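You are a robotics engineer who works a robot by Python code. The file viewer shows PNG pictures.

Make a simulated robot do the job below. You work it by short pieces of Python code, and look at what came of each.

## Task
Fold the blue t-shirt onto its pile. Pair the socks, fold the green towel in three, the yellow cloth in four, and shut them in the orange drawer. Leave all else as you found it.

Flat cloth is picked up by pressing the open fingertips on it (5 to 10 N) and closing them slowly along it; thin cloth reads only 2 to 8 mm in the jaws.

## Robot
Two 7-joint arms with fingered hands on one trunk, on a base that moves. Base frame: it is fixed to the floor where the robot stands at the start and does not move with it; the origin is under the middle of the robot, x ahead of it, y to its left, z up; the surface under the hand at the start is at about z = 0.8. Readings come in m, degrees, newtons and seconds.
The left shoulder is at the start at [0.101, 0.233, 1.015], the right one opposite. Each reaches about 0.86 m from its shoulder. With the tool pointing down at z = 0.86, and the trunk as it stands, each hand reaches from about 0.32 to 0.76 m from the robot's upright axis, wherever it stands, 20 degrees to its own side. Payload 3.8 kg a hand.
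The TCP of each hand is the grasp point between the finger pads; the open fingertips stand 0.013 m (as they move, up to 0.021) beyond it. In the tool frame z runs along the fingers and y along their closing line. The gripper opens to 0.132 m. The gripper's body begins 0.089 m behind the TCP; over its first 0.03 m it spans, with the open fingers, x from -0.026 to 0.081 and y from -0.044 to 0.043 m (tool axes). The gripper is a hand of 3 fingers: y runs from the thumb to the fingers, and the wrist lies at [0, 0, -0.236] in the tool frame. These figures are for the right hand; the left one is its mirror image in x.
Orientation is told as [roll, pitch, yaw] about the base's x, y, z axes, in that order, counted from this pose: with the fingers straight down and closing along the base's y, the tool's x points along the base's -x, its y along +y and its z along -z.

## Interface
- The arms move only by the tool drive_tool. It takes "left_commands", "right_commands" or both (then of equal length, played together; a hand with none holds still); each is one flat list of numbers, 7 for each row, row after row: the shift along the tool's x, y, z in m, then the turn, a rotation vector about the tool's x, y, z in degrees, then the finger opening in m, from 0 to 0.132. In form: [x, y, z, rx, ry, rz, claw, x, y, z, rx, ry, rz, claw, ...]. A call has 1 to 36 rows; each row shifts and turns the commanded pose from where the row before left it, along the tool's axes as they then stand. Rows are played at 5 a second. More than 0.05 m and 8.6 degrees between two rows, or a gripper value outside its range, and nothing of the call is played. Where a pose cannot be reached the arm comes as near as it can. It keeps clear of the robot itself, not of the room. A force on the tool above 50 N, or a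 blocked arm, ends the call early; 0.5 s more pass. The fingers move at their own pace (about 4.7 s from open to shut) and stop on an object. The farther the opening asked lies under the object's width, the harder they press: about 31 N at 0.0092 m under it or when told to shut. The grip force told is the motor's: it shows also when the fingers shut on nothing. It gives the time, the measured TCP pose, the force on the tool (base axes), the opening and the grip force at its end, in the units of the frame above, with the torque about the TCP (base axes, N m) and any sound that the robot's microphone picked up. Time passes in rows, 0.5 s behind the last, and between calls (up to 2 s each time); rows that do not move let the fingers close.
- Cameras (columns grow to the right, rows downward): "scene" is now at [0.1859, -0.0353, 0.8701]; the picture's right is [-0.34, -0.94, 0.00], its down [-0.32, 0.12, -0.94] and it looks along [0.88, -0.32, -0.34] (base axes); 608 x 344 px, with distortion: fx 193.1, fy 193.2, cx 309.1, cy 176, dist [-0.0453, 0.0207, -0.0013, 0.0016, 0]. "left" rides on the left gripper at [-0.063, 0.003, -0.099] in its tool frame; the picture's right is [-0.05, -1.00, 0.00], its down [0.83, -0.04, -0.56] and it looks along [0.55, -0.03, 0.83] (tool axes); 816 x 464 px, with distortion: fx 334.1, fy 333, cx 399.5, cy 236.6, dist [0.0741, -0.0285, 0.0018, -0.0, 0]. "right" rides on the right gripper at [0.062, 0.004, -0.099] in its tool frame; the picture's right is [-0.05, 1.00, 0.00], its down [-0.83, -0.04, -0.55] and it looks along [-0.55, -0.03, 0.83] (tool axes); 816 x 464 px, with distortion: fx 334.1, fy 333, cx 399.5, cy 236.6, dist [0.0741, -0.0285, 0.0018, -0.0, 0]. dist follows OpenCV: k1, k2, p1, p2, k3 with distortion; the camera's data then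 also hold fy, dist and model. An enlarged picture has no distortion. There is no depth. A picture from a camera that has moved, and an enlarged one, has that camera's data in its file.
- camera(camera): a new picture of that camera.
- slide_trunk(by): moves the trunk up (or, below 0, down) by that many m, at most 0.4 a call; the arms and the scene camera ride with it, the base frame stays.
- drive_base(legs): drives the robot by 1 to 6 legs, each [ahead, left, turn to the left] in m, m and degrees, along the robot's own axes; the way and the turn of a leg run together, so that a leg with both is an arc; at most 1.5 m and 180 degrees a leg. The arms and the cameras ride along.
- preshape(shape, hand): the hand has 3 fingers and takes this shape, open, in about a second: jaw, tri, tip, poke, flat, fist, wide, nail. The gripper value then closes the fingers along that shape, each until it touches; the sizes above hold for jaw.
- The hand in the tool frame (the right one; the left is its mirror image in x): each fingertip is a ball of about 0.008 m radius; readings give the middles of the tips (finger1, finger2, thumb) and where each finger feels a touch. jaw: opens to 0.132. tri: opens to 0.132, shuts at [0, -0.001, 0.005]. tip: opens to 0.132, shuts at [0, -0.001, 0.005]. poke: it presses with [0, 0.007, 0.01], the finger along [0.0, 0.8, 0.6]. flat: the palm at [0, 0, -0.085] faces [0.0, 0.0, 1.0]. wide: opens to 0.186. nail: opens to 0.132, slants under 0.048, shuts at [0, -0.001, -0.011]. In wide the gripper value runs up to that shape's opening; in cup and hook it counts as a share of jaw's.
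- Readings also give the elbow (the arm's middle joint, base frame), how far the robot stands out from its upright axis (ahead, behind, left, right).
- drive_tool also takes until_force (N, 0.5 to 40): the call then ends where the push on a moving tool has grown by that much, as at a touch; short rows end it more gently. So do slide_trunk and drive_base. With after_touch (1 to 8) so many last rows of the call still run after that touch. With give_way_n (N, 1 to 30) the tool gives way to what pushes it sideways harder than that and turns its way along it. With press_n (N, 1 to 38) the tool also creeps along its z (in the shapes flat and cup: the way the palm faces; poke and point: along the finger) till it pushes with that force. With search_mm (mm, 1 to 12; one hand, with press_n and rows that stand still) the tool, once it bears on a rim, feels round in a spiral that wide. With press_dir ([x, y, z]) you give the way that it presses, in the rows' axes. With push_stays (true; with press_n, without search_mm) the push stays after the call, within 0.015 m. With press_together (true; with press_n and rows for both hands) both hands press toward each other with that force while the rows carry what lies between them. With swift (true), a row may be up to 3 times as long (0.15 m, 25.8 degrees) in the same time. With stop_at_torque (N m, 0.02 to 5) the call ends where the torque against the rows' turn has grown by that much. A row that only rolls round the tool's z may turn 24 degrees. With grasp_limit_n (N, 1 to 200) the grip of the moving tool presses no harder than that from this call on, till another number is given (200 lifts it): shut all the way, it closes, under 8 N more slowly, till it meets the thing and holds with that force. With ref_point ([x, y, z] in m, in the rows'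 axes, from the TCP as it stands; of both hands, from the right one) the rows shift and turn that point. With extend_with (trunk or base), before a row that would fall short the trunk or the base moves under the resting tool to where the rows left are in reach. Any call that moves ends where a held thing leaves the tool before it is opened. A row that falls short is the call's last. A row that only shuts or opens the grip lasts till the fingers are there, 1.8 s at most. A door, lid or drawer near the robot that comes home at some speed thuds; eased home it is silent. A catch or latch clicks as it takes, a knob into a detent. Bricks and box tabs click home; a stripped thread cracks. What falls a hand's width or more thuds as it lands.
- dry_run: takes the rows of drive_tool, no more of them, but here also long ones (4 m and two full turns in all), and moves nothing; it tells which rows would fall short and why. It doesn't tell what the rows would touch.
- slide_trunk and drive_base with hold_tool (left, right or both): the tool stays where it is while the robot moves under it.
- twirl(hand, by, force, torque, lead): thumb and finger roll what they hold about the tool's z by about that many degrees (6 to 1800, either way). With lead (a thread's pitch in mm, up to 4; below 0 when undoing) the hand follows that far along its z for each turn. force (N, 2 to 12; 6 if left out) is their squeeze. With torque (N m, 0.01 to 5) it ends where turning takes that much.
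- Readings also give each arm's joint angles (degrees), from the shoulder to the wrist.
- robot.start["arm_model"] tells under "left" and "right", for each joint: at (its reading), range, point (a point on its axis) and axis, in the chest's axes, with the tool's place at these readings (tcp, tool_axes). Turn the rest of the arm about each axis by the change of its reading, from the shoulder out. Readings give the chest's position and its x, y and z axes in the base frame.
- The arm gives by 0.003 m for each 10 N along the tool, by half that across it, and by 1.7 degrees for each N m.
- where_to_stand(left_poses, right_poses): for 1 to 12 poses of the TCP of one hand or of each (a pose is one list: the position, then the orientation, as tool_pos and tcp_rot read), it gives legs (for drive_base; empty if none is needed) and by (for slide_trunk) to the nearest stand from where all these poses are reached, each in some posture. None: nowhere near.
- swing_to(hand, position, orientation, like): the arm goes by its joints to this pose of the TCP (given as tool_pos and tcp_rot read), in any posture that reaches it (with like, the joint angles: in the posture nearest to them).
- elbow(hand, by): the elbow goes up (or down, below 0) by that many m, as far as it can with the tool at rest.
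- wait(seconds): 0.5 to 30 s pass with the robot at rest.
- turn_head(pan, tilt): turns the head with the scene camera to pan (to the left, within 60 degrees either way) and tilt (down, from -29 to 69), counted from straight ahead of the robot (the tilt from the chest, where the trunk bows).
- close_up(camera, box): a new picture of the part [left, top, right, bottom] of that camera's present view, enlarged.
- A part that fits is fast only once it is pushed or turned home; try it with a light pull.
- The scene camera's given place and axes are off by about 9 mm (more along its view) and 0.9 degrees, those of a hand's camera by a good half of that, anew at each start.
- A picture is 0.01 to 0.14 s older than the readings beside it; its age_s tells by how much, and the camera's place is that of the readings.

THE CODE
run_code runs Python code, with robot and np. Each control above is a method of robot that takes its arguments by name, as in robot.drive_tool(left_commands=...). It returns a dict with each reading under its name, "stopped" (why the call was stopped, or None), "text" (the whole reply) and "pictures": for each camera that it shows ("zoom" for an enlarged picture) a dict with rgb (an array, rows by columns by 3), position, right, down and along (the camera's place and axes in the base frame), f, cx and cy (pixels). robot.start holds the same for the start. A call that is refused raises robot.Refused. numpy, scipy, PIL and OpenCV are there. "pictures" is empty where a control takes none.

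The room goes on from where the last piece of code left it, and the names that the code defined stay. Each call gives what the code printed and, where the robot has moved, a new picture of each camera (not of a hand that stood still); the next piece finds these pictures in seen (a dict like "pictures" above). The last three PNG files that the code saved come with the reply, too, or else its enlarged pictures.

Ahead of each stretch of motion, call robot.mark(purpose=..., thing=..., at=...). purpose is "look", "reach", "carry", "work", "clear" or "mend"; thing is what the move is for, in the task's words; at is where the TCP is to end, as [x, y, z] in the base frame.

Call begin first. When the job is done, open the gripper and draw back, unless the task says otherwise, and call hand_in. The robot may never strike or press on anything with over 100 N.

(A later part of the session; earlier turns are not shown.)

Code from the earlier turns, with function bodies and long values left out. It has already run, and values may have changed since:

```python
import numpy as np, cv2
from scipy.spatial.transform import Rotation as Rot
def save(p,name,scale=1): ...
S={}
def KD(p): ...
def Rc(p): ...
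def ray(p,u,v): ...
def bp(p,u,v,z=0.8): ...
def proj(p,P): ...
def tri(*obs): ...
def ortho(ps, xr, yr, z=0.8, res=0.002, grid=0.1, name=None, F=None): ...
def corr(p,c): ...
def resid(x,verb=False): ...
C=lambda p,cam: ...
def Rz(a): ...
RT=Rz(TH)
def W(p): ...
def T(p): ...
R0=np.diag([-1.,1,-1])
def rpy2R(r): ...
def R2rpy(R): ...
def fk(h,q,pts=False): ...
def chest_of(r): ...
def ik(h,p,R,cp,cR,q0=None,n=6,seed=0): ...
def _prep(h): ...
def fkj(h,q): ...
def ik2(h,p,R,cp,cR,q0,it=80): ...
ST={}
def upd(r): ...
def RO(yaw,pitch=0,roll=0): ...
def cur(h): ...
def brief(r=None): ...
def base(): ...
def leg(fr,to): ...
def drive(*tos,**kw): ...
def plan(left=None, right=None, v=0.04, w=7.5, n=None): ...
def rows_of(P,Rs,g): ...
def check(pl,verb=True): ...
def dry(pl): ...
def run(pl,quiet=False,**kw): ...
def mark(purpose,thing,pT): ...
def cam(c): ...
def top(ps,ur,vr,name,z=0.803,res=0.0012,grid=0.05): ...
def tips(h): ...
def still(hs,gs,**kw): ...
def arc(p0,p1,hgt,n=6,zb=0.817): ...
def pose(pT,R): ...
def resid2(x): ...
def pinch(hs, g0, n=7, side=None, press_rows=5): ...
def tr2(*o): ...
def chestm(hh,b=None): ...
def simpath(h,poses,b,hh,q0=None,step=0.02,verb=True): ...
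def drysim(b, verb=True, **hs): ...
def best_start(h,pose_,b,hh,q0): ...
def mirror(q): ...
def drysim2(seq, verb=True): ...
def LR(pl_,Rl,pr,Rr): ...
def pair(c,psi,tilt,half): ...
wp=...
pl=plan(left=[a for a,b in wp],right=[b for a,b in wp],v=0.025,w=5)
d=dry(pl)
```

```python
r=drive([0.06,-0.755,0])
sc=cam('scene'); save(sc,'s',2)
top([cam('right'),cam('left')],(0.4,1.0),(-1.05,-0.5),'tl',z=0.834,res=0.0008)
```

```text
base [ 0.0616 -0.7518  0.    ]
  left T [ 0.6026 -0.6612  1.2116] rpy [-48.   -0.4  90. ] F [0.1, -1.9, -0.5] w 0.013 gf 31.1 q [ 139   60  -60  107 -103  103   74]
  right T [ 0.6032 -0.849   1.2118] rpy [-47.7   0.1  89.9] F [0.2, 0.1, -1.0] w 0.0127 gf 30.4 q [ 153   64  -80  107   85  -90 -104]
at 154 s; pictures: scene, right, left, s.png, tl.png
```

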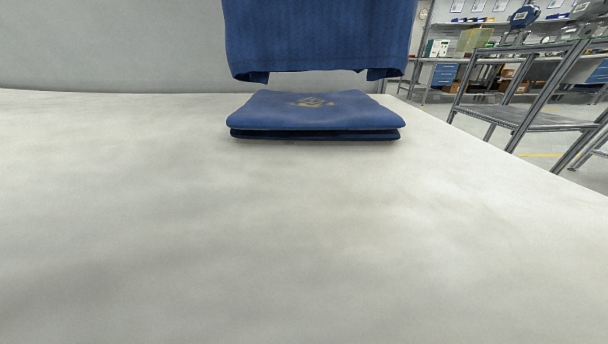

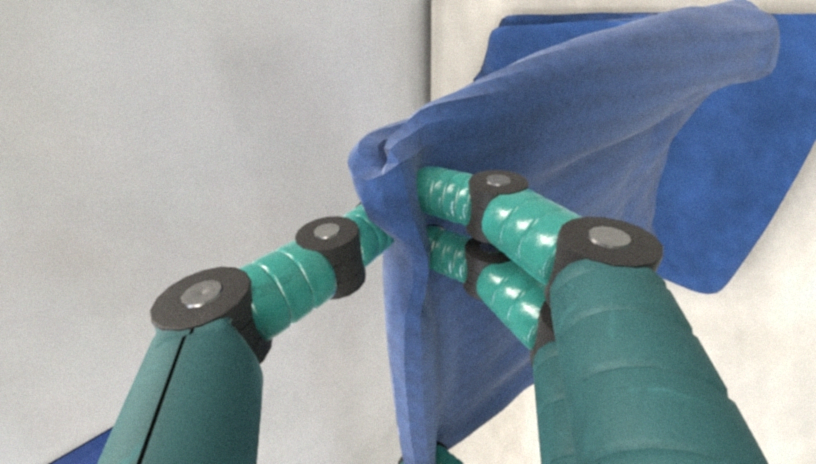

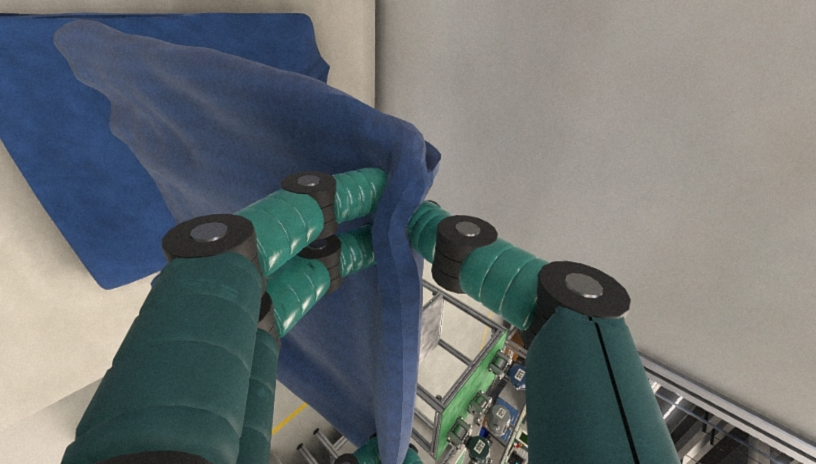

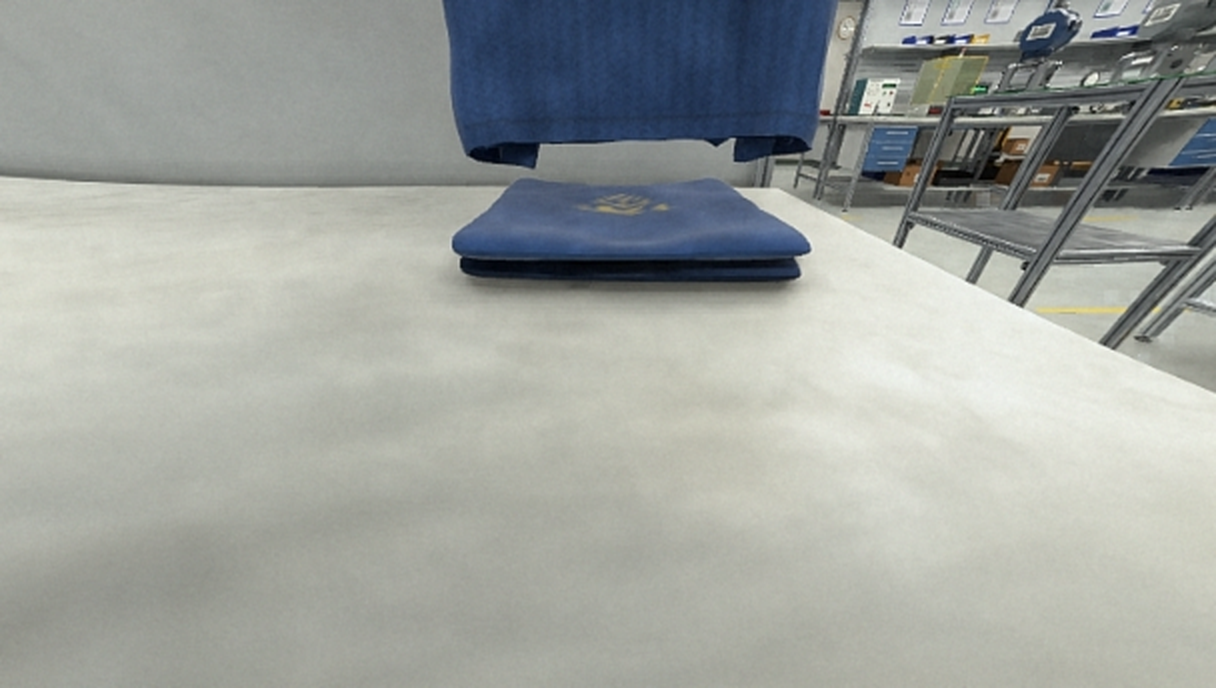

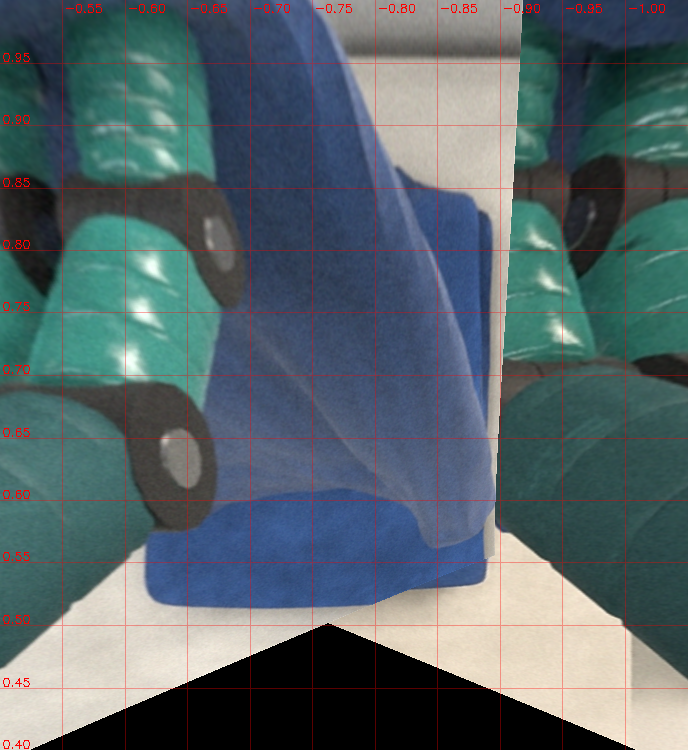

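```python
def at_u(p,u,v,U):
    w_=T(ray(p,u,v)); o=T(p['position']); return (o+w_*(U-o[0])/w_[0]).round(3)
print([at_u(sc,u/2,v/2,0.60) for u,v in [(468,155),(533,168),(640,140),(737,162),(810,148)]])
vc=-0.753
wp=[pair([0.76,vc,1.215],90,62,0.094),pair([0.885,vc,1.195],90,76,0.094),pair([0.89,vc,1.16],90,76,0.094),pair([0.80,vc,1.115],90,70,0.094),pair([0.67,vc,1.0],90,55,0.094),pair([0.55,vc,0.885],90,42,0.094)]
pl=plan(left=[a for a,b in wp],right=[b for a,b in wp],v=[0.035,0.025,0.015,0.02,0.022,0.02],w=5)
w=check(pl); d=dry(pl)
print(len(pl['left'][0]))
drysim2([(base(),{'left':a[:2],'right':b[:2]}) for a,b in wp])
```

```text
[array([ 0.6  , -0.625,  0.888]), array([ 0.6  , -0.677,  0.878]), array([ 0.6  , -0.766,  0.899]), array([ 0.6  , -0.847,  0.884]), array([ 0.6  , -0.906,  0.895])]
left rows 37 ik max err 0.0003 at 16 end q [ 104.   57.  -76.  137. -135.   96.  103.]
right rows 37 ik max err 0.0003 at 13 end q [121.  58. -94. 137.  49. -85. -67.]
DRY every row is in reach
left fingertips at the last pose, as now bent (base frame): [[0.396, -0.757, 0.888], [0.39, -0.78, 0.888], [0.405, -0.771, 0.903]]
right fingertips at the last pose, as now bent (base frame): [[0.347, -0.963, 0.887], [0.352, -0.94, 0.887], [0.362, -0.954, 0.902]]
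38
    every row is in reach
at 155 s; pictures: scene
```

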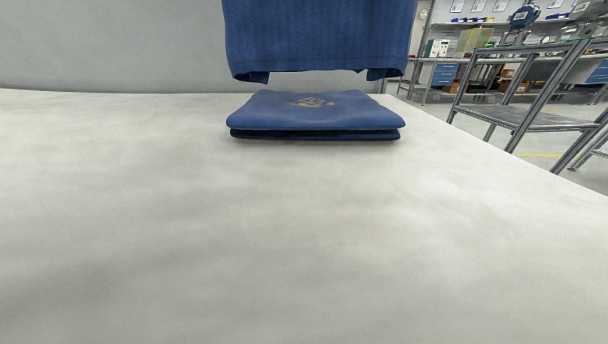

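```python
vc=-0.749
wp=[pair([0.76,vc,1.215],90,62,0.094),pair([0.88,vc,1.185],90,76,0.094),pair([0.875,vc,1.14],90,75,0.094),pair([0.79,vc,1.10],90,68,0.094),pair([0.70,vc,1.025],90,58,0.094)]
pl=plan(left=[a for a,b in wp],right=[b for a,b in wp],v=[0.035,0.025,0.015,0.02,0.02],w=5)
w=check(pl); d=dry(pl)
if 'every row' in d['text']:
    r=run(pl)
```

```text
left rows 25 ik max err 0.0002 at 13 end q [ 115.   60.  -71.  116. -138.   84.   85.]
right rows 25 ik max err 0.0002 at 13 end q [130.  60. -91. 115.  47. -75. -86.]
DRY every row is in reach
left fingertips at the last pose, as now bent (base frame): [[0.533, -0.785, 1.015], [0.528, -0.808, 1.015], [0.539, -0.798, 1.032]]
right fingertips at the last pose, as now bent (base frame): [[0.485, -0.991, 1.014], [0.49, -0.968, 1.014], [0.496, -0.981, 1.032]]
  > left joints allow a turn about the tool's z of: [290.0, -120.0]
  > right joints allow a turn about the tool's z of: [360.0, -120.0]
  left T [ 0.6999 -0.6552  1.0251] rpy [-58.3  -0.2  89.9] F [0.3, -1.7, 0.0] w 0.0127 gf 30.7 q [ 115   60  -72  116 -138   84   85]
  right T [ 0.6999 -0.8434  1.0249] rpy [-58.2   0.2  90.1] F [0.1, 0.0, -1.0] w 0.0123 gf 31.1 q [130  60 -91 115  47 -75 -86]
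at 160 s; pictures: scene, right, left
```

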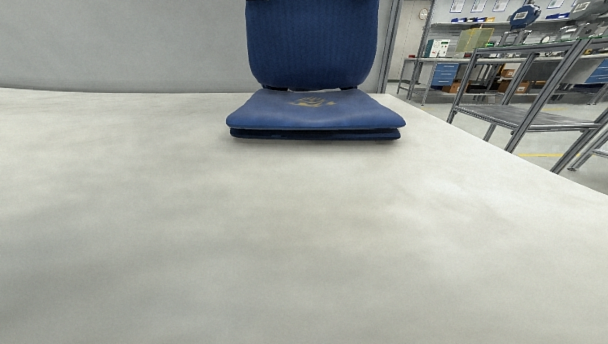

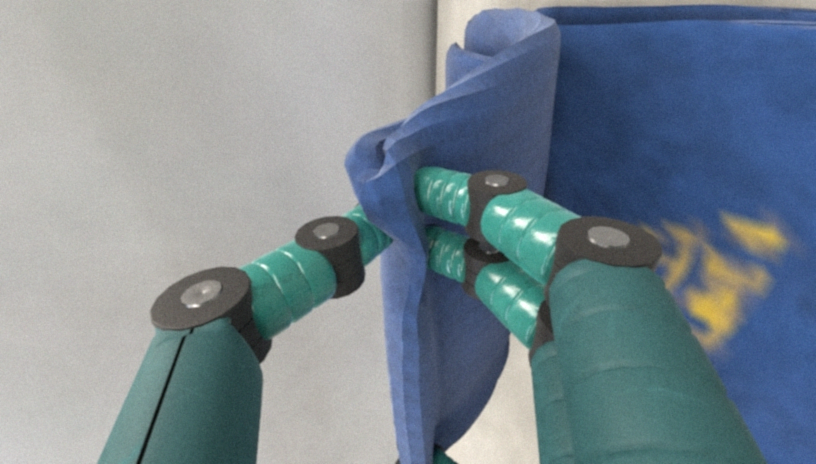

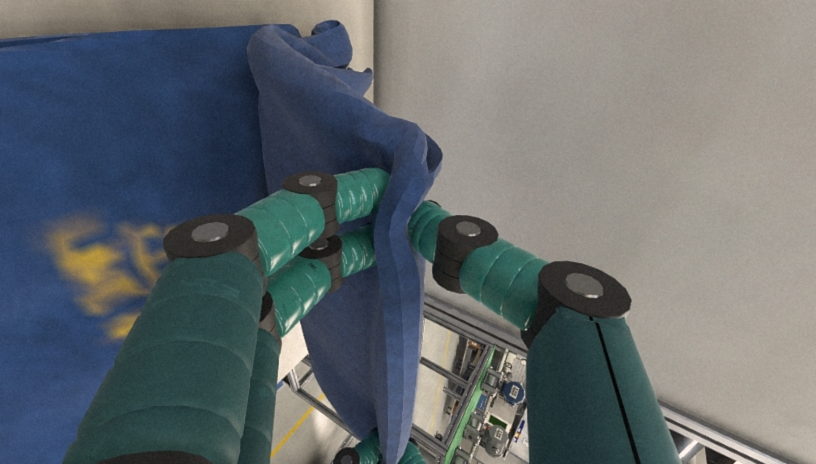

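```python
wp=[pair([0.625,vc,1.01],90,52,0.094),pair([0.57,vc,0.955],90,47,0.094),pair([0.542,vc,0.885],90,42,0.094)]
pl=plan(left=[a for a,b in wp],right=[b for a,b in wp],v=0.016,w=5)
w=check(pl); d=dry(pl)
if 'every row' in d['text']:
    r=run(pl)
    top([cam('right'),cam('left')],(0.4,1.0),(-1.05,-0.5),'tl',z=0.85,res=0.0008)
```

```text
left rows 15 ik max err 0.0003 at 11 end q [ 105.   58.  -76.  139. -134.   96.  104.]
right rows 15 ik max err 0.0003 at 11 end q [122.  57. -95. 138.  49. -86. -65.]
DRY every row is in reach
left fingertips at the last pose, as now bent (base frame): [[0.376, -0.749, 0.877], [0.371, -0.772, 0.877], [0.386, -0.763, 0.891]]
right fingertips at the last pose, as now bent (base frame): [[0.329, -0.954, 0.877], [0.334, -0.93, 0.877], [0.344, -0.945, 0.89]]
  > left joints allow a turn about the tool's z of: [320.0, -90.0]
  > right joints allow a turn about the tool's z of: [270.0, -150.0]
  left T [ 0.5415 -0.6565  0.8861] rpy [-42.    0.1  90. ] F [0.3, -1.4, 0.0] w 0.0129 gf 31.3 q [ 105   58  -76  139 -134   97  104]
  right T [ 0.5418 -0.8422  0.8857] rpy [-41.7   0.1  89.7] F [-0.1, -0.5, -0.1] w 0.0122 gf 31.0 q [123  56 -95 138  50 -86 -65]
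at 164 s; pictures: scene, right, left, tl.png
```

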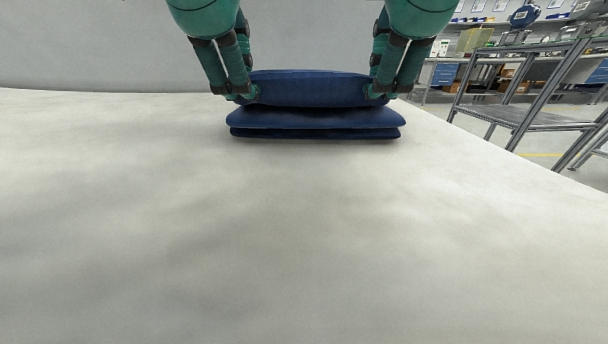

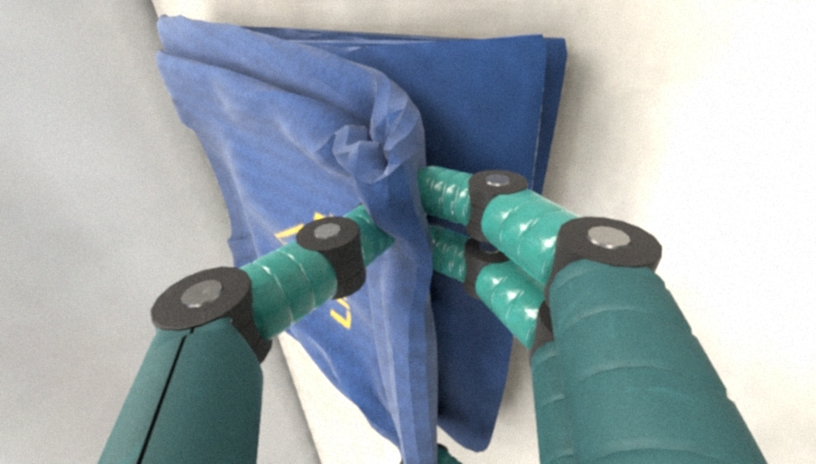

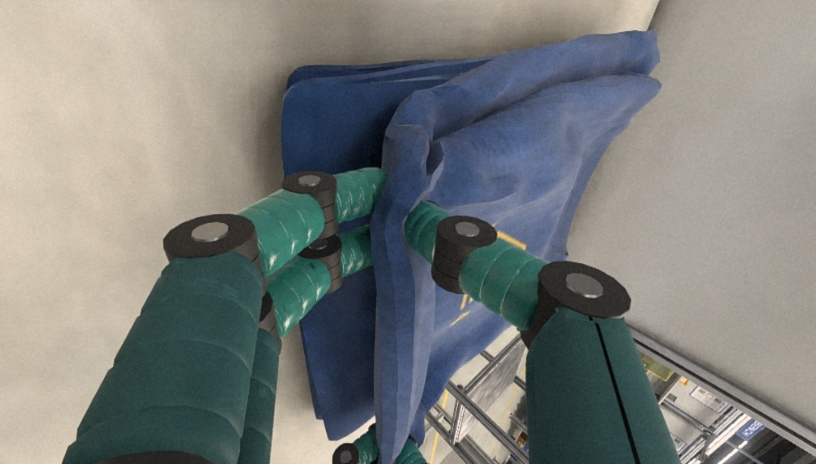

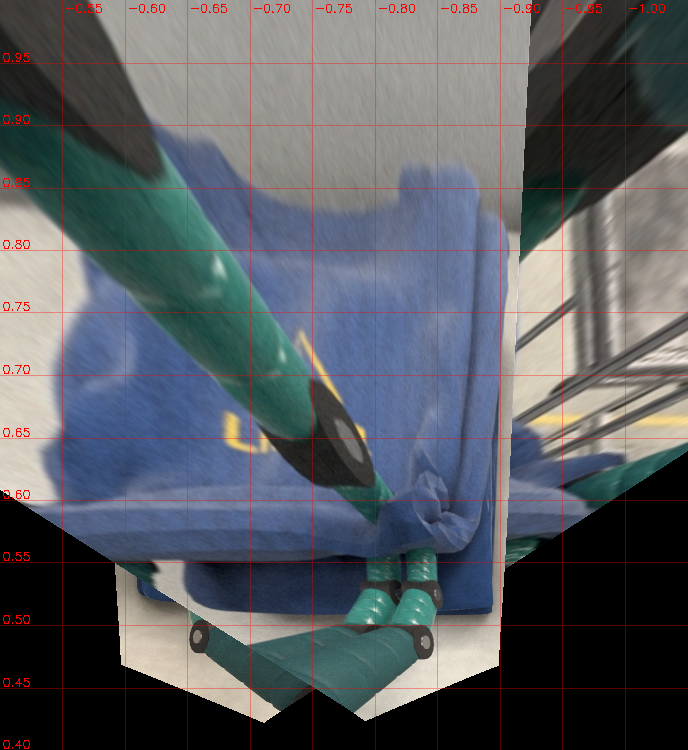

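```python
def pg(c,psi,tilt,half,g):
    a,b=pair(c,psi,tilt,half); return (a[0],a[1],g),(b[0],b[1],g)
wp=[pg([0.535,vc,0.872],90,38,0.096,0),pg([0.53,vc,0.873],90,35,0.097,0.04),pg([0.495,vc,0.90],90,22,0.10,0.05),pg([0.47,vc,0.99],90,3,0.13,0.05)]
pl=plan(left=[a for a,b in wp],right=[b for a,b in wp],v=[0.01,0.02,0.015,0.03],w=6,n=[2,6,3,3])
w=check(pl); d=dry(pl)
if 'every row' in d['text']:
    mark('clear','blue t-shirt',[0.47,-0.62,0.99])
    r=run(pl)
    top([cam('right')],(0.4,1.0),(-1.0,-0.5),'tr',z=0.86,res=0.0008)
    z=robot.close_up(camera='scene',box=[200,50,430,180])['pictures']['zoom']; save(z,'zs',2)
```

```text
left rows 15 ik max err 0.0003 at 2 end q [116.  67. -58. 122. -72. 101.  84.]
right rows 15 ik max err 0.0003 at 2 end q [134.  70. -81. 122. 112. -88. -99.]
DRY every row is in reach
left fingertips at the last pose, as now bent (base frame): [[0.311, -0.695, 0.987], [0.306, -0.718, 0.986], [0.326, -0.711, 0.991]]
right fingertips at the last pose, as now bent (base frame): [[0.245, -0.973, 0.986], [0.25, -0.949, 0.985], [0.267, -0.966, 0.989]]
  > left joints allow a turn about the tool's z of: [260.0, -90.0]
  > right joints allow a turn about the tool's z of: [280.0, -70.0]
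  left T [ 0.4706 -0.6185  0.9908] rpy [-2.7  0.3 89.9] F [0.4, -0.1, 0.5] w 0.0489 gf 0.1 q [115  68 -58 122 -72 101  84]
  right T [ 0.4694 -0.8799  0.9905] rpy [-3.3 -0.4 90.2] F [-0.3, -3.0, -0.6] w 0.0491 gf 0.2 q [132  70 -79 122 112 -88 -99]
at 168 s; pictures: scene, right, left, tr.png, zs.png
```

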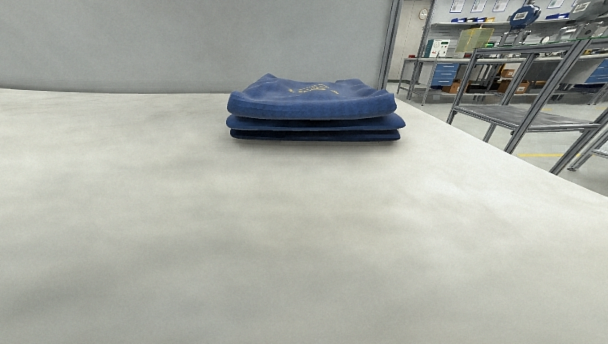

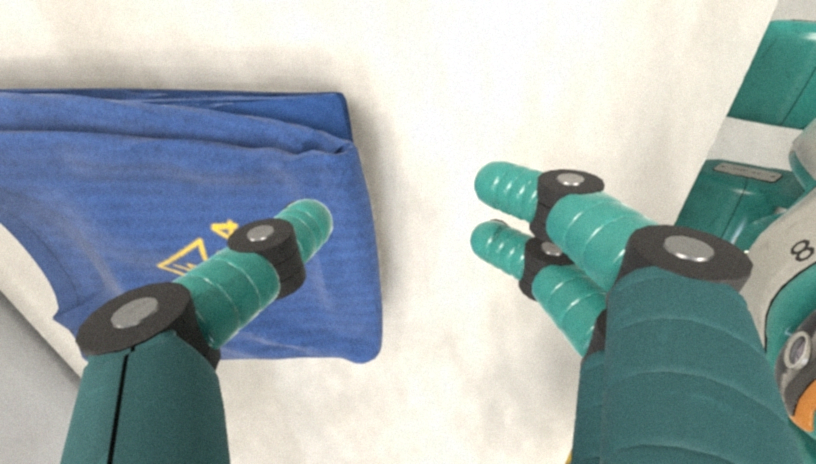

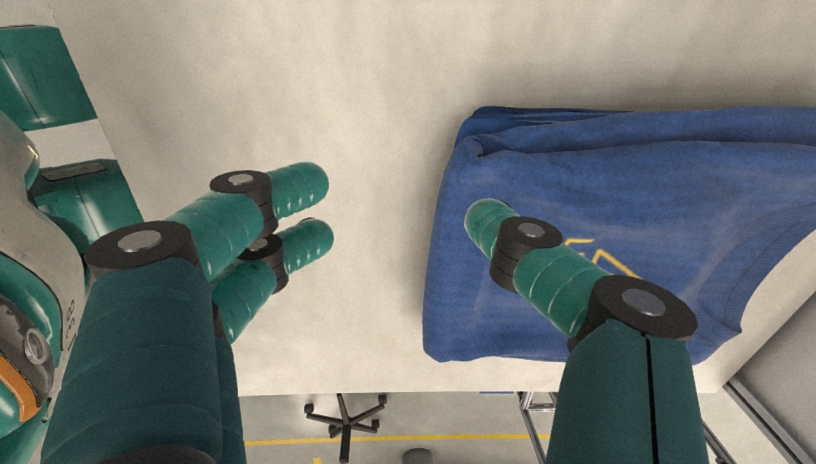

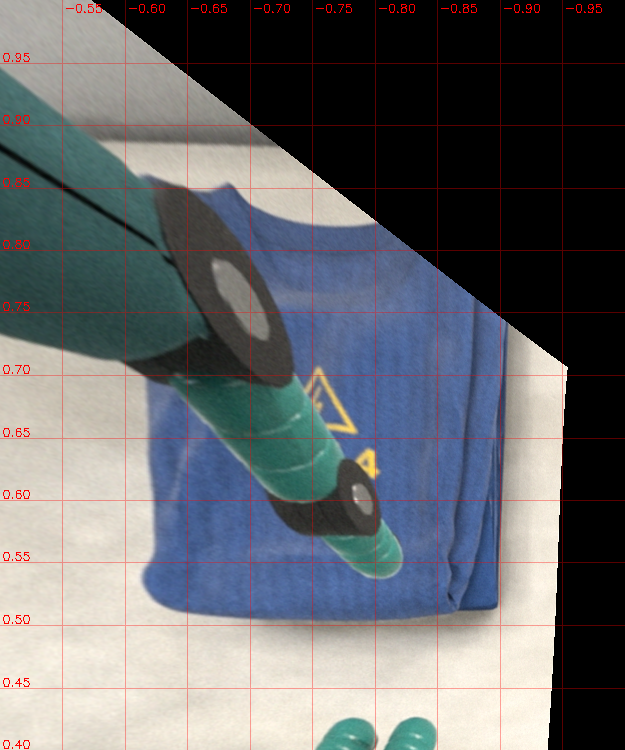

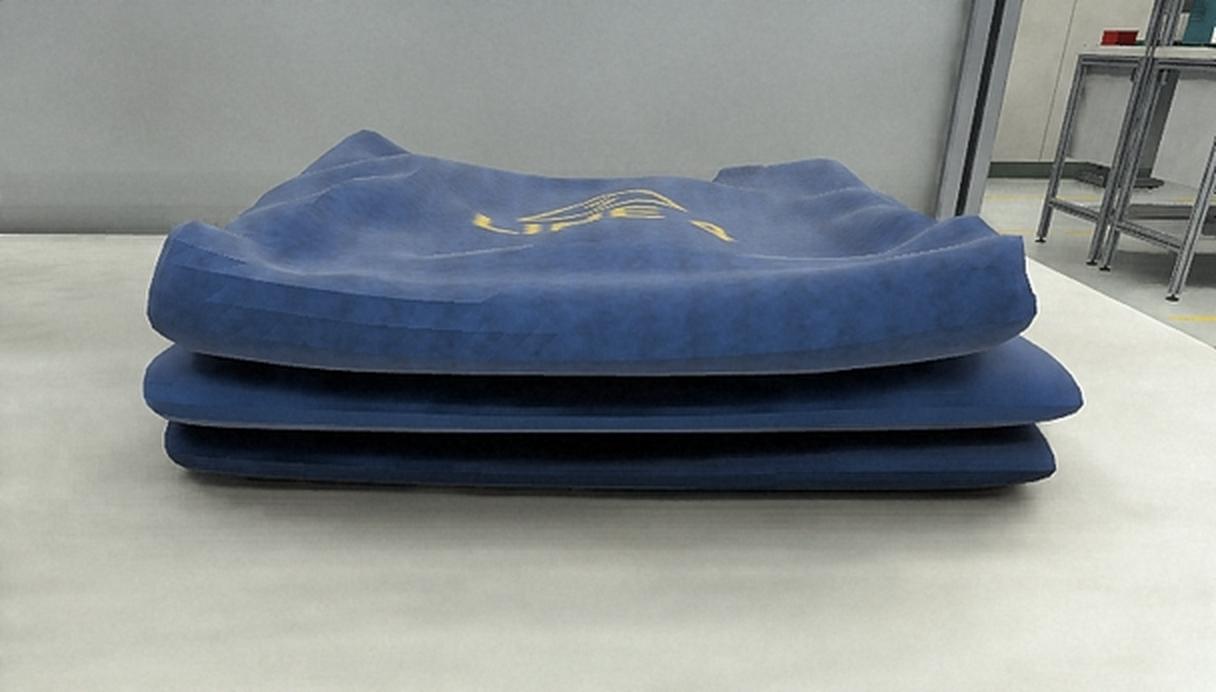

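```python
mark('reach','orange drawer',[0.215,-0.70,0.69])
r=drive([-0.52,-0.52,0])
sc=cam('scene'); S['c2']=sc
z=robot.close_up(camera='scene',box=[280,110,480,223])['pictures']['zoom']; save(z,'zs',2); zs=C(z,'scene')
```

```text
base [-0.5187 -0.5198 -0.4   ]
  left T [-0.1082 -0.3852  0.9903] rpy [-2.8  0.3 89.9] F [0.1, 0.0, 0.0] w 0.0489 gf 0.2 q [115  68 -58 122 -72 101  84]
  right T [-0.1096 -0.6465  0.9899] rpy [-3.2 -0.4 90.1] F [-0.5, -2.8, -0.7] w 0.0491 gf 0.0 q [132  70 -79 122 112 -89 -99]
at 172 s; pictures: scene, right, left, zs.png
```

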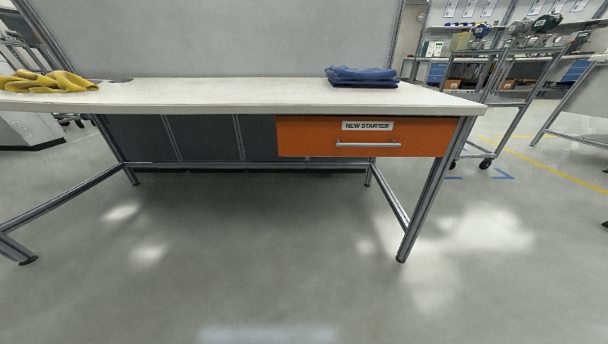

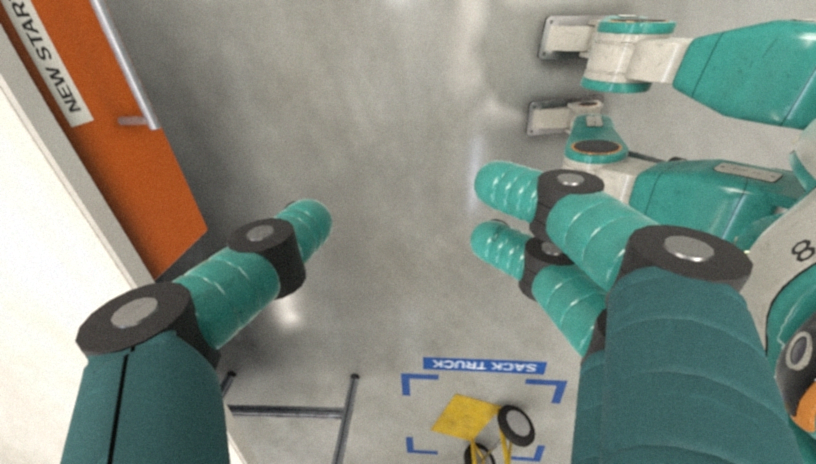

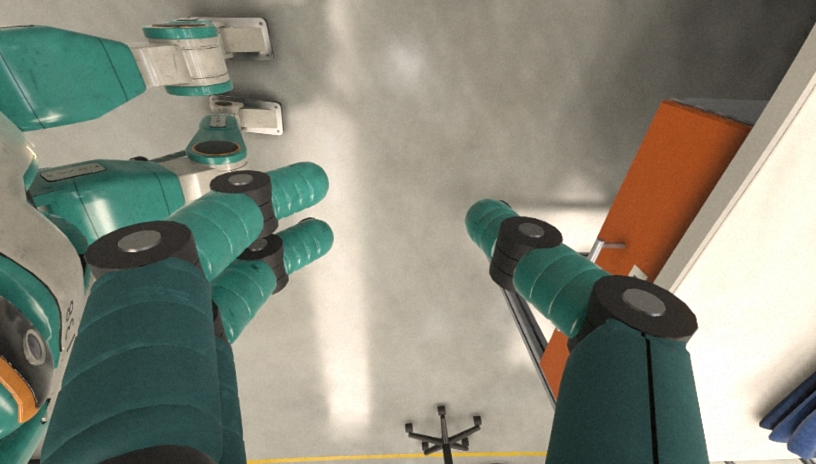

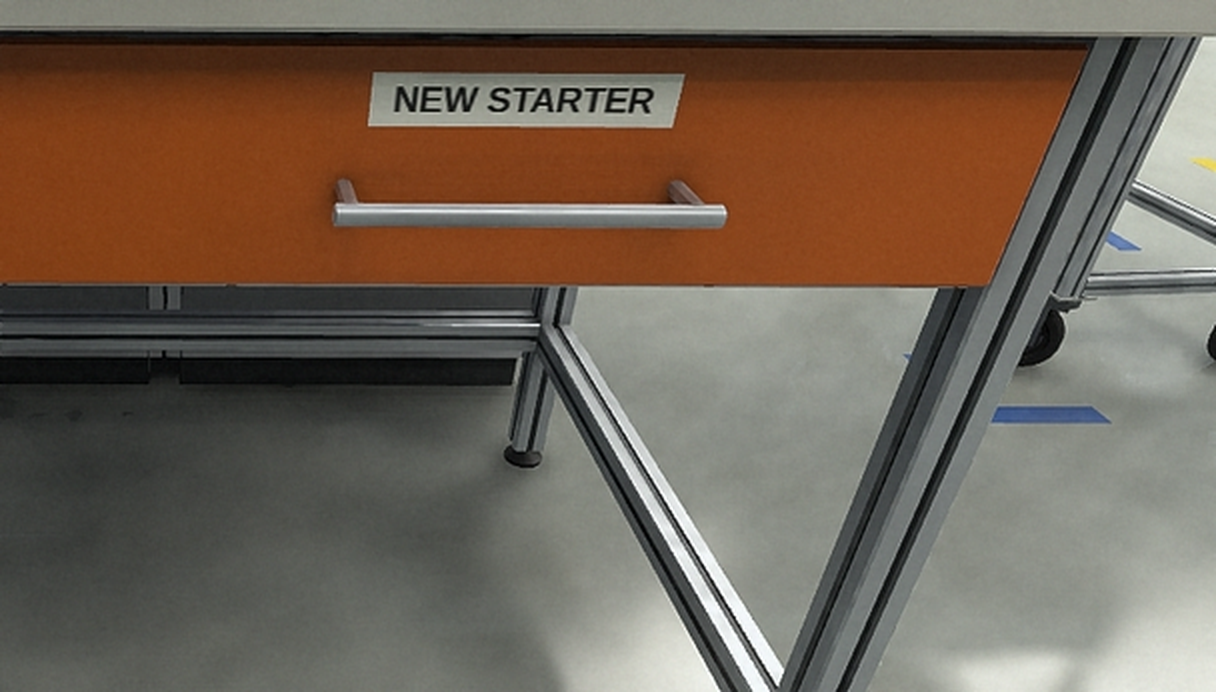

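```python
rp,lp=cam('right'),cam('left'); r1=C(S['r1'],'right'); c1=C(S['c1'],'scene')
print('bar left end',tr2((zs,333/2,215/2),(rp,155,128),(r1,231,85),(c1,525,299)))
print('bar right end',tr2((zs,727/2,216/2),(r1,91,91)))
print('front bottom left',tr2((sc,277.5,156),(rp,207,232),(lp,663,101),(c1,404,292)))
print('front right', at_u(zs,990/2,286/2,0.258),at_u(zs,1086/2,48/2,0.258))
for pit in (-55,-65):
  drysim(base(),right=[([0.14,-0.69,0.735],RO(90,pit)),([0.22,-0.69,0.69],RO(90,pit)),([0.05,-0.69,0.69],RO(90,pit)),([-0.05,-0.69,0.69],RO(90,pit)),([-0.13,-0.69,0.69],RO(90,pit))])
```

```text
bar left end (array([ 0.217, -0.599,  0.687]), array([0.001, 0.004, 0.001, 0.003]))
bar right end (array([ 0.216, -0.801,  0.687]), array([0.001, 0.001]))
front bottom left (array([ 0.256, -0.411,  0.633]), array([0.005, 0.004, 0.006, 0.005]))
front right [ 0.258 -0.986  0.627] [ 0.258 -0.983  0.762]
[-0.52 -0.52 -0.4 ] every row is in reach
[-0.52 -0.52 -0.4 ] every row is in reach
at 172 s; pictures: scene
```

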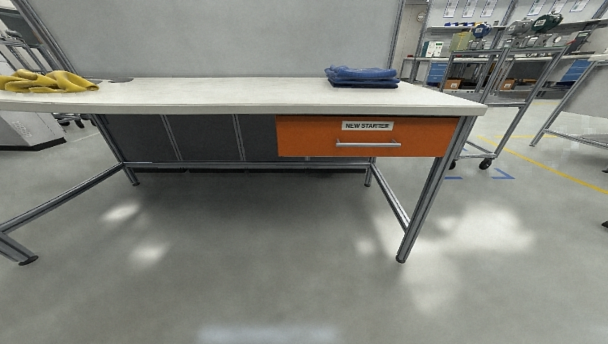

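```python
pl=plan(right=[([0.06,-0.69,0.80],RO(90,-48),0.04),([0.18,-0.70,0.705],RO(90,-65),0.04)],v=0.035)
w=check(pl); d=dry(pl)
if 'every row' in d['text']:
    r=run(pl)
    rp=cam('right'); im=rp['rgb'].copy()
    for a in proj(rp,W([[0.2165,v,0.687] for v in np.arange(-0.8,-0.59,0.02)])):
        if np.isfinite(a).all(): cv2.circle(im,tuple(int(x) for x in a),3,(255,0,0),-1)
    save(im,'a',1.3)
```

```text
right rows 13 ik max err 0.0001 at 13 end q [ 89.  50. -97.  88.  -7. -56. -63.]
DRY every row is in reach
right fingertips at the last pose, as now bent (base frame): [[0.005, -0.732, 0.673], [0.01, -0.708, 0.673], [0.034, -0.726, 0.735]]
  > right joints allow a turn about the tool's z of: [340.0, -150.0]
  left T [-0.1094 -0.3849  0.9907] rpy [-2.8  0.3 89.9] F [0.2, -0.4, 0.5] w 0.0489 gf 0.1 q [116  68 -58 122 -72 101  84]
  right T [ 0.1792 -0.7001  0.7048] rpy [-65.1   0.1  89.9] F [-0.3, -0.7, -0.5] w 0.0406 gf 0.1 q [ 88  50 -96  88  -8 -56 -64]
at 175 s; pictures: scene, right, a.png
```

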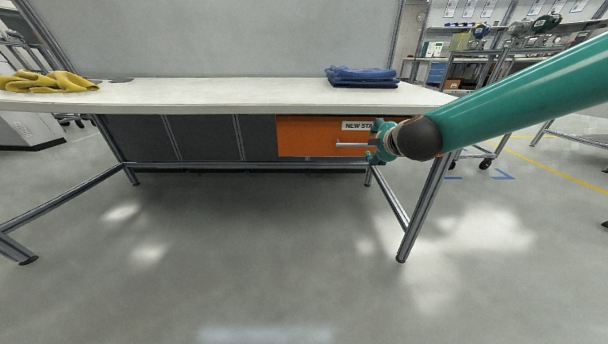

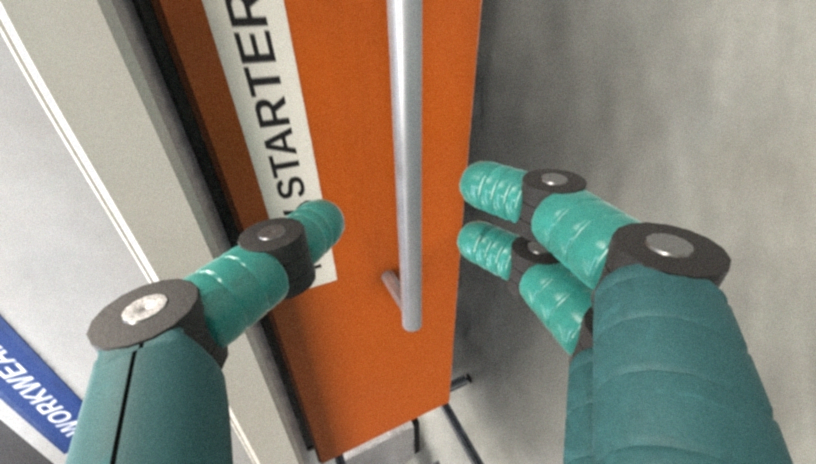

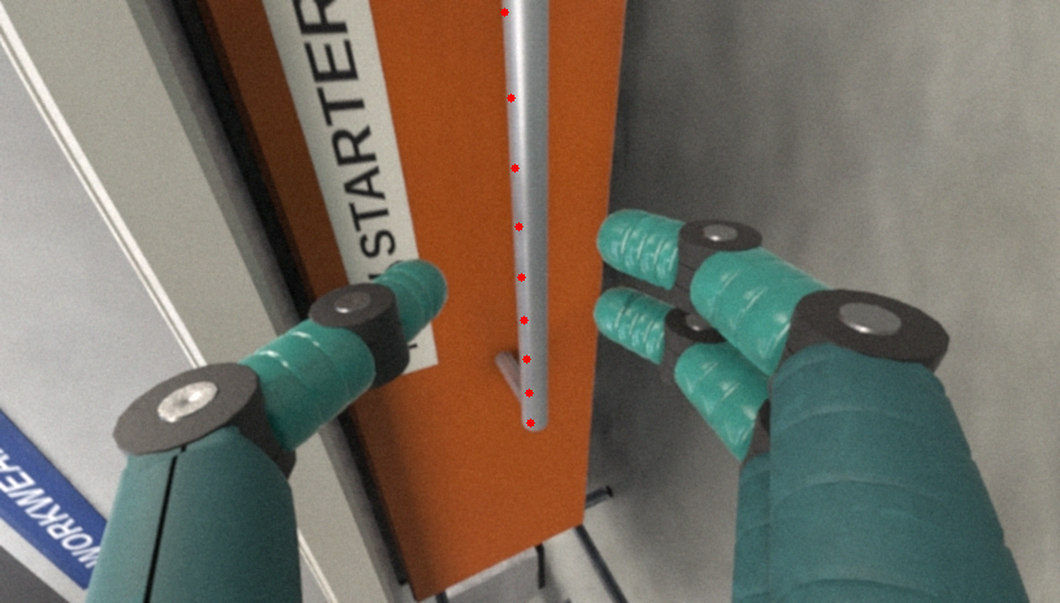

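```python
pl=plan(right=[([0.218,-0.70,0.6835],RO(90,-65),0.036)],v=0.012)
r=run(pl,quiet=True)
r=still(['right'],[0.02,0.01,0,0]); brief(r); print(ST['right_fingertips'])
```

```text
> right joints allow a turn about the tool's z of: [360.0, -150.0]
  left T [-0.109  -0.3848  0.9904] rpy [-2.8  0.3 89.9] F [0.4, -0.2, 0.3] w 0.0489 gf 0.0 q [115  68 -58 122 -72 101  84]
  right T [ 0.2192 -0.6999  0.6835] rpy [-65.   -0.1  89.8] F [3.1, -1.2, 0.0] w 0.0107 gf 30.9 q [ 88  44 -95  73  -8 -48 -63]
[[0.0124, 0.0101, 0.0039], [-0.0117, 0.0104, 0.0041], [0.0001, -0.0102, 0.0024]]
at 178 s; pictures: scene, right
```

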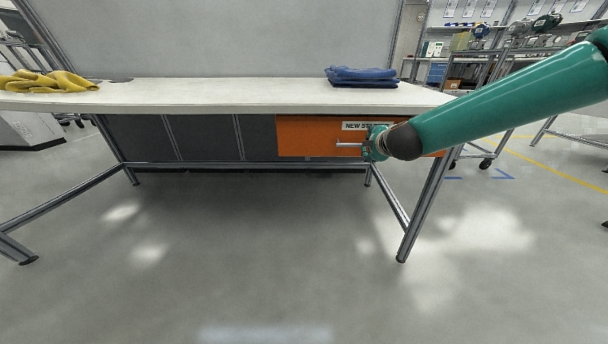

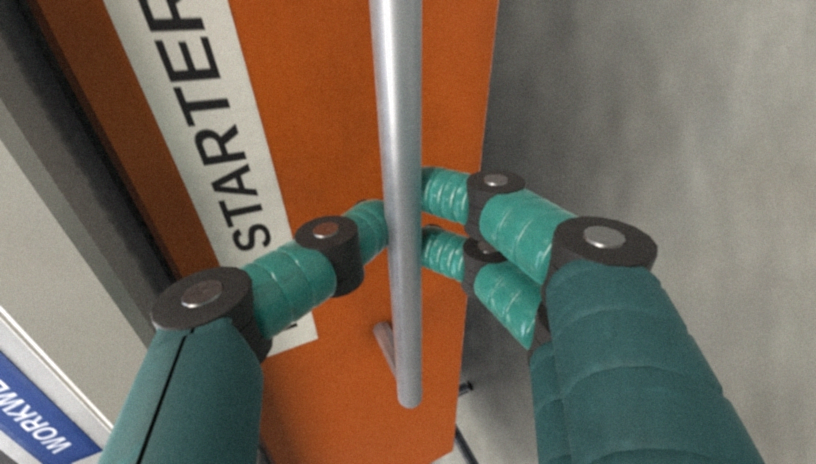

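```python
mark('work','orange drawer',[-0.10,-0.70,0.684])
pl=plan(right=[([0.19,-0.70,0.6835],RO(90,-65),0)],v=0.005)
r=run(pl,until_force=20)
if not r['stopped']:
    pl=plan(right=[([0.0,-0.70,0.6835],RO(90,-65),0)],v=0.016); check(pl)
    r=run(pl,give_way_n=8)
```

```text
> right joints allow a turn about the tool's z of: [350.0, -150.0]
  left T [-0.1095 -0.3848  0.9904] rpy [-2.8  0.3 89.9] F [0.0, -0.4, 0.4] w 0.0489 gf 0.0 q [115  68 -58 122 -72 101  84]
  right T [ 0.189  -0.6996  0.6837] rpy [-64.9   0.   90.4] F [0.6, -0.1, -0.8] w 0.0014 gf 25.4 q [ 87  47 -96  81 -10 -52 -62]
right rows 12 ik max err 0.0000 at 0 end q [  77.   55. -101.  117.  -21.  -83.  -61.]
  > right joints allow a turn about the tool's z of: [330.0, -150.0]
  left T [-0.1093 -0.3849  0.9905] rpy [-2.8  0.3 89.9] F [0.0, -0.5, 0.4] w 0.0489 gf 0.1 q [115  68 -58 122 -72 101  84]
  right T [ 0.0003 -0.6993  0.6834] rpy [-65.    0.2  89.8] F [2.3, -0.6, 1.1] w 0.0 gf 31.1 q [ 74  55 -99 117 -22 -82 -63]
at 182 s; pictures: scene, right
```

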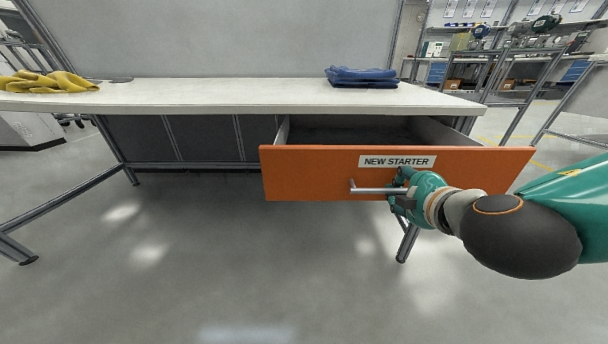

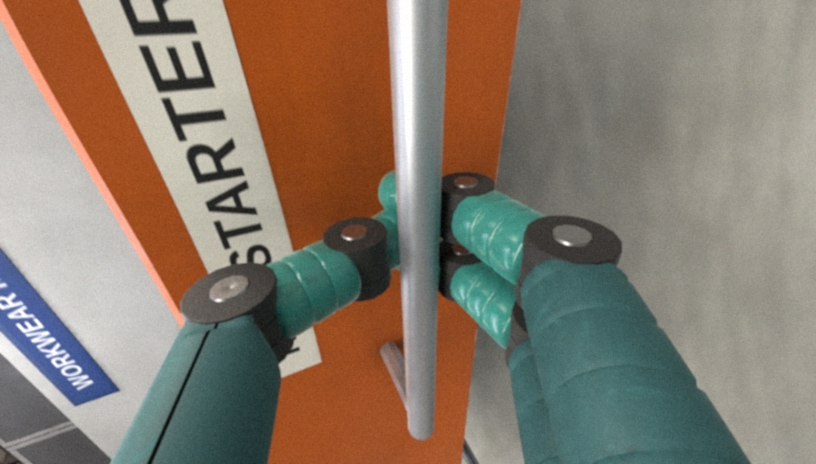

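```python
pl=plan(right=[([-0.14,-0.70,0.6835],RO(90,-63),0)],v=0.008); check(pl); d=dry(pl)
if 'every row' in d['text']:
    r=run(pl,until_force=9)
```

```text
right rows 18 ik max err 0.0002 at 18 end q [  64.   54. -107.  133.  -35. -101.  -65.]
DRY every row is in reach
right fingertips at the last pose, as now bent (base frame): [[-0.297, -0.663, 0.682], [-0.292, -0.639, 0.682], [-0.297, -0.65, 0.683]]
  > right joints allow a turn about the tool's z of: [330.0, -130.0]
  left T [-0.1092 -0.3849  0.9905] rpy [-2.8  0.3 89.9] F [0.2, -0.6, 0.3] w 0.0489 gf 0.0 q [115  68 -58 122 -72 101  84]
  right T [-0.1407 -0.7004  0.6832] rpy [-63.3   0.   89.8] F [2.4, 0.2, 0.0] w 0.0 gf 31.0 q [  64   54 -107  133  -36 -102  -65]
at 188 s; pictures: scene, right
```

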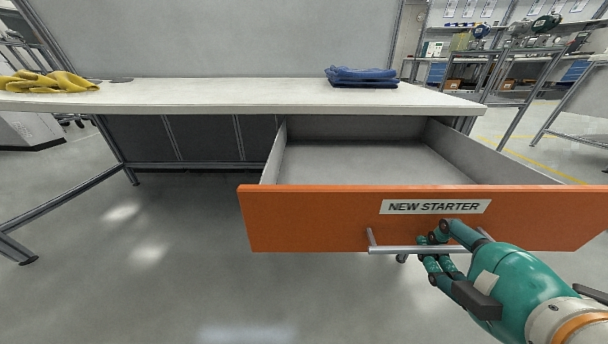

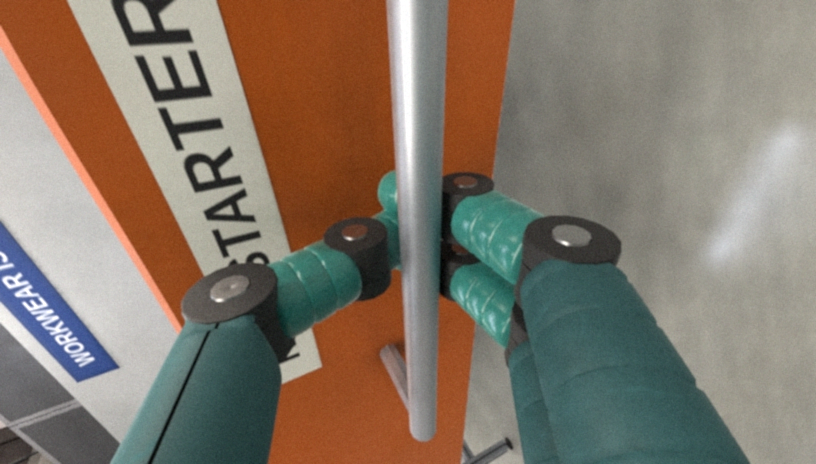

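```python
sc=cam('scene')
for z_ in (0.635,0.645): print([T(bp(sc,u,v,z_)).round(3) for u,v in [(287,141.5),(424,142)]])
print('front top',[T(bp(sc,u,v,0.762)).round(3) for u,v in [(238,184),(260,184),(560,184)]])
mark('clear','orange drawer',[-0.13,-0.72,0.97])
r=still(['right'],[0.045,0.045])
pl=plan(right=[([-0.178,-0.705,0.705],RO(90,-55),0.045),([-0.185,-0.72,0.80],RO(90,-25),0.045),([-0.11,-0.72,0.97],RO(90,0),0.045)],v=[0.018,0.03,0.04]); check(pl); d=dry(pl)
if 'every row' in d['text']:
    r=run(pl)
```

```text
[array([ 0.368, -0.435,  0.635]), array([ 0.373, -0.974,  0.635])]
[array([ 0.344, -0.438,  0.645]), array([ 0.348, -0.957,  0.645])]
front top [array([-0.104, -0.412,  0.762]), array([-0.103, -0.444,  0.762]), array([-0.103, -0.886,  0.762])]
right rows 12 ik max err 0.0678 at 6 end q [ 170.   74. -135.  123.  124.  -66. -122.]
DRY right hand would fall short: row 4, 5, 6, 7, 8, 9, 10, 11, 12 (row 4: joint 4, 6 at its end (1 is at the shoulder); short by 0.015 m and 7.0 degrees; another posture of the arm reaches the last pose; with extend_with the robot looks for a place from which the rows are in reach)
right fingertips at the last pose, as now bent (base frame): [[-0.3, -0.683, 0.965], [-0.295, -0.659, 0.966], [-0.235, -0.686, 0.966]]
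at 190 s; pictures: scene, right
```

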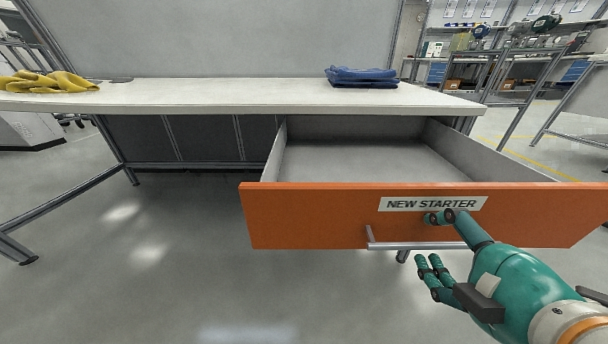

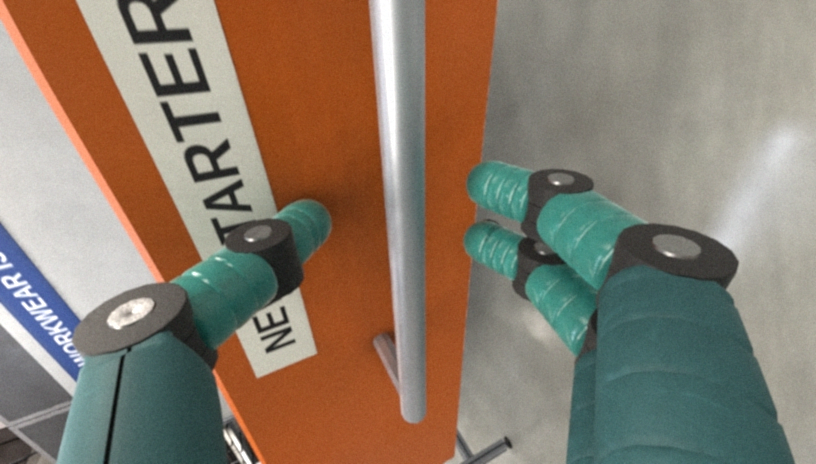

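```python
mark('clear','orange drawer',[-0.24,-0.70,0.69])
r=drive([-0.61,-0.52,0],[-0.45,0.25,0])
b=base()
pl=plan(left=[([b[0]+0.44,b[1]+0.16,1.0],RO(45,-5),0.05),([b[0]+0.46,b[1]+0.2,1.02],RO(0,-10),0.05)],
        right=[([b[0]+0.50,b[1]-0.18,0.84],RO(70,-30),0.045),([b[0]+0.46,b[1]-0.15,1.02],RO(0,-10),0.045)],v=0.04,w=8.4); check(pl); d=dry(pl)
```

```text
base [-0.4508  0.2461  0.6   ]
  left T [-0.046   0.3849  0.9908] rpy [-2.8  0.3 90.7] F [0.2, -0.3, 0.2] w 0.0489 gf 0.1 q [115  68 -58 122 -72 101  84]
  right T [-0.0727  0.0687  0.6835] rpy [-63.3   0.   90.7] F [-0.2, 0.3, 0.2] w 0.0447 gf 0.0 q [  64   54 -107  133  -36 -102  -65]
left rows 15 ik max err 0.0000 at 6 end q [109.  74. -49. 117. -80. 105. -21.]
right rows 15 ik max err 0.0002 at 1 end q [ 116.   68.  -55.  116.  101. -104.  -13.]
DRY every row is in reach
left fingertips at the last pose, as now bent (base frame): [[0.13, 0.462, 1.017], [0.107, 0.467, 1.013], [0.103, 0.399, 1.016]]
right fingertips at the last pose, as now bent (base frame): [[0.027, 0.123, 1.013], [0.05, 0.119, 1.017], [0.025, 0.06, 1.015]]
at 198 s; pictures: scene, right, left
```

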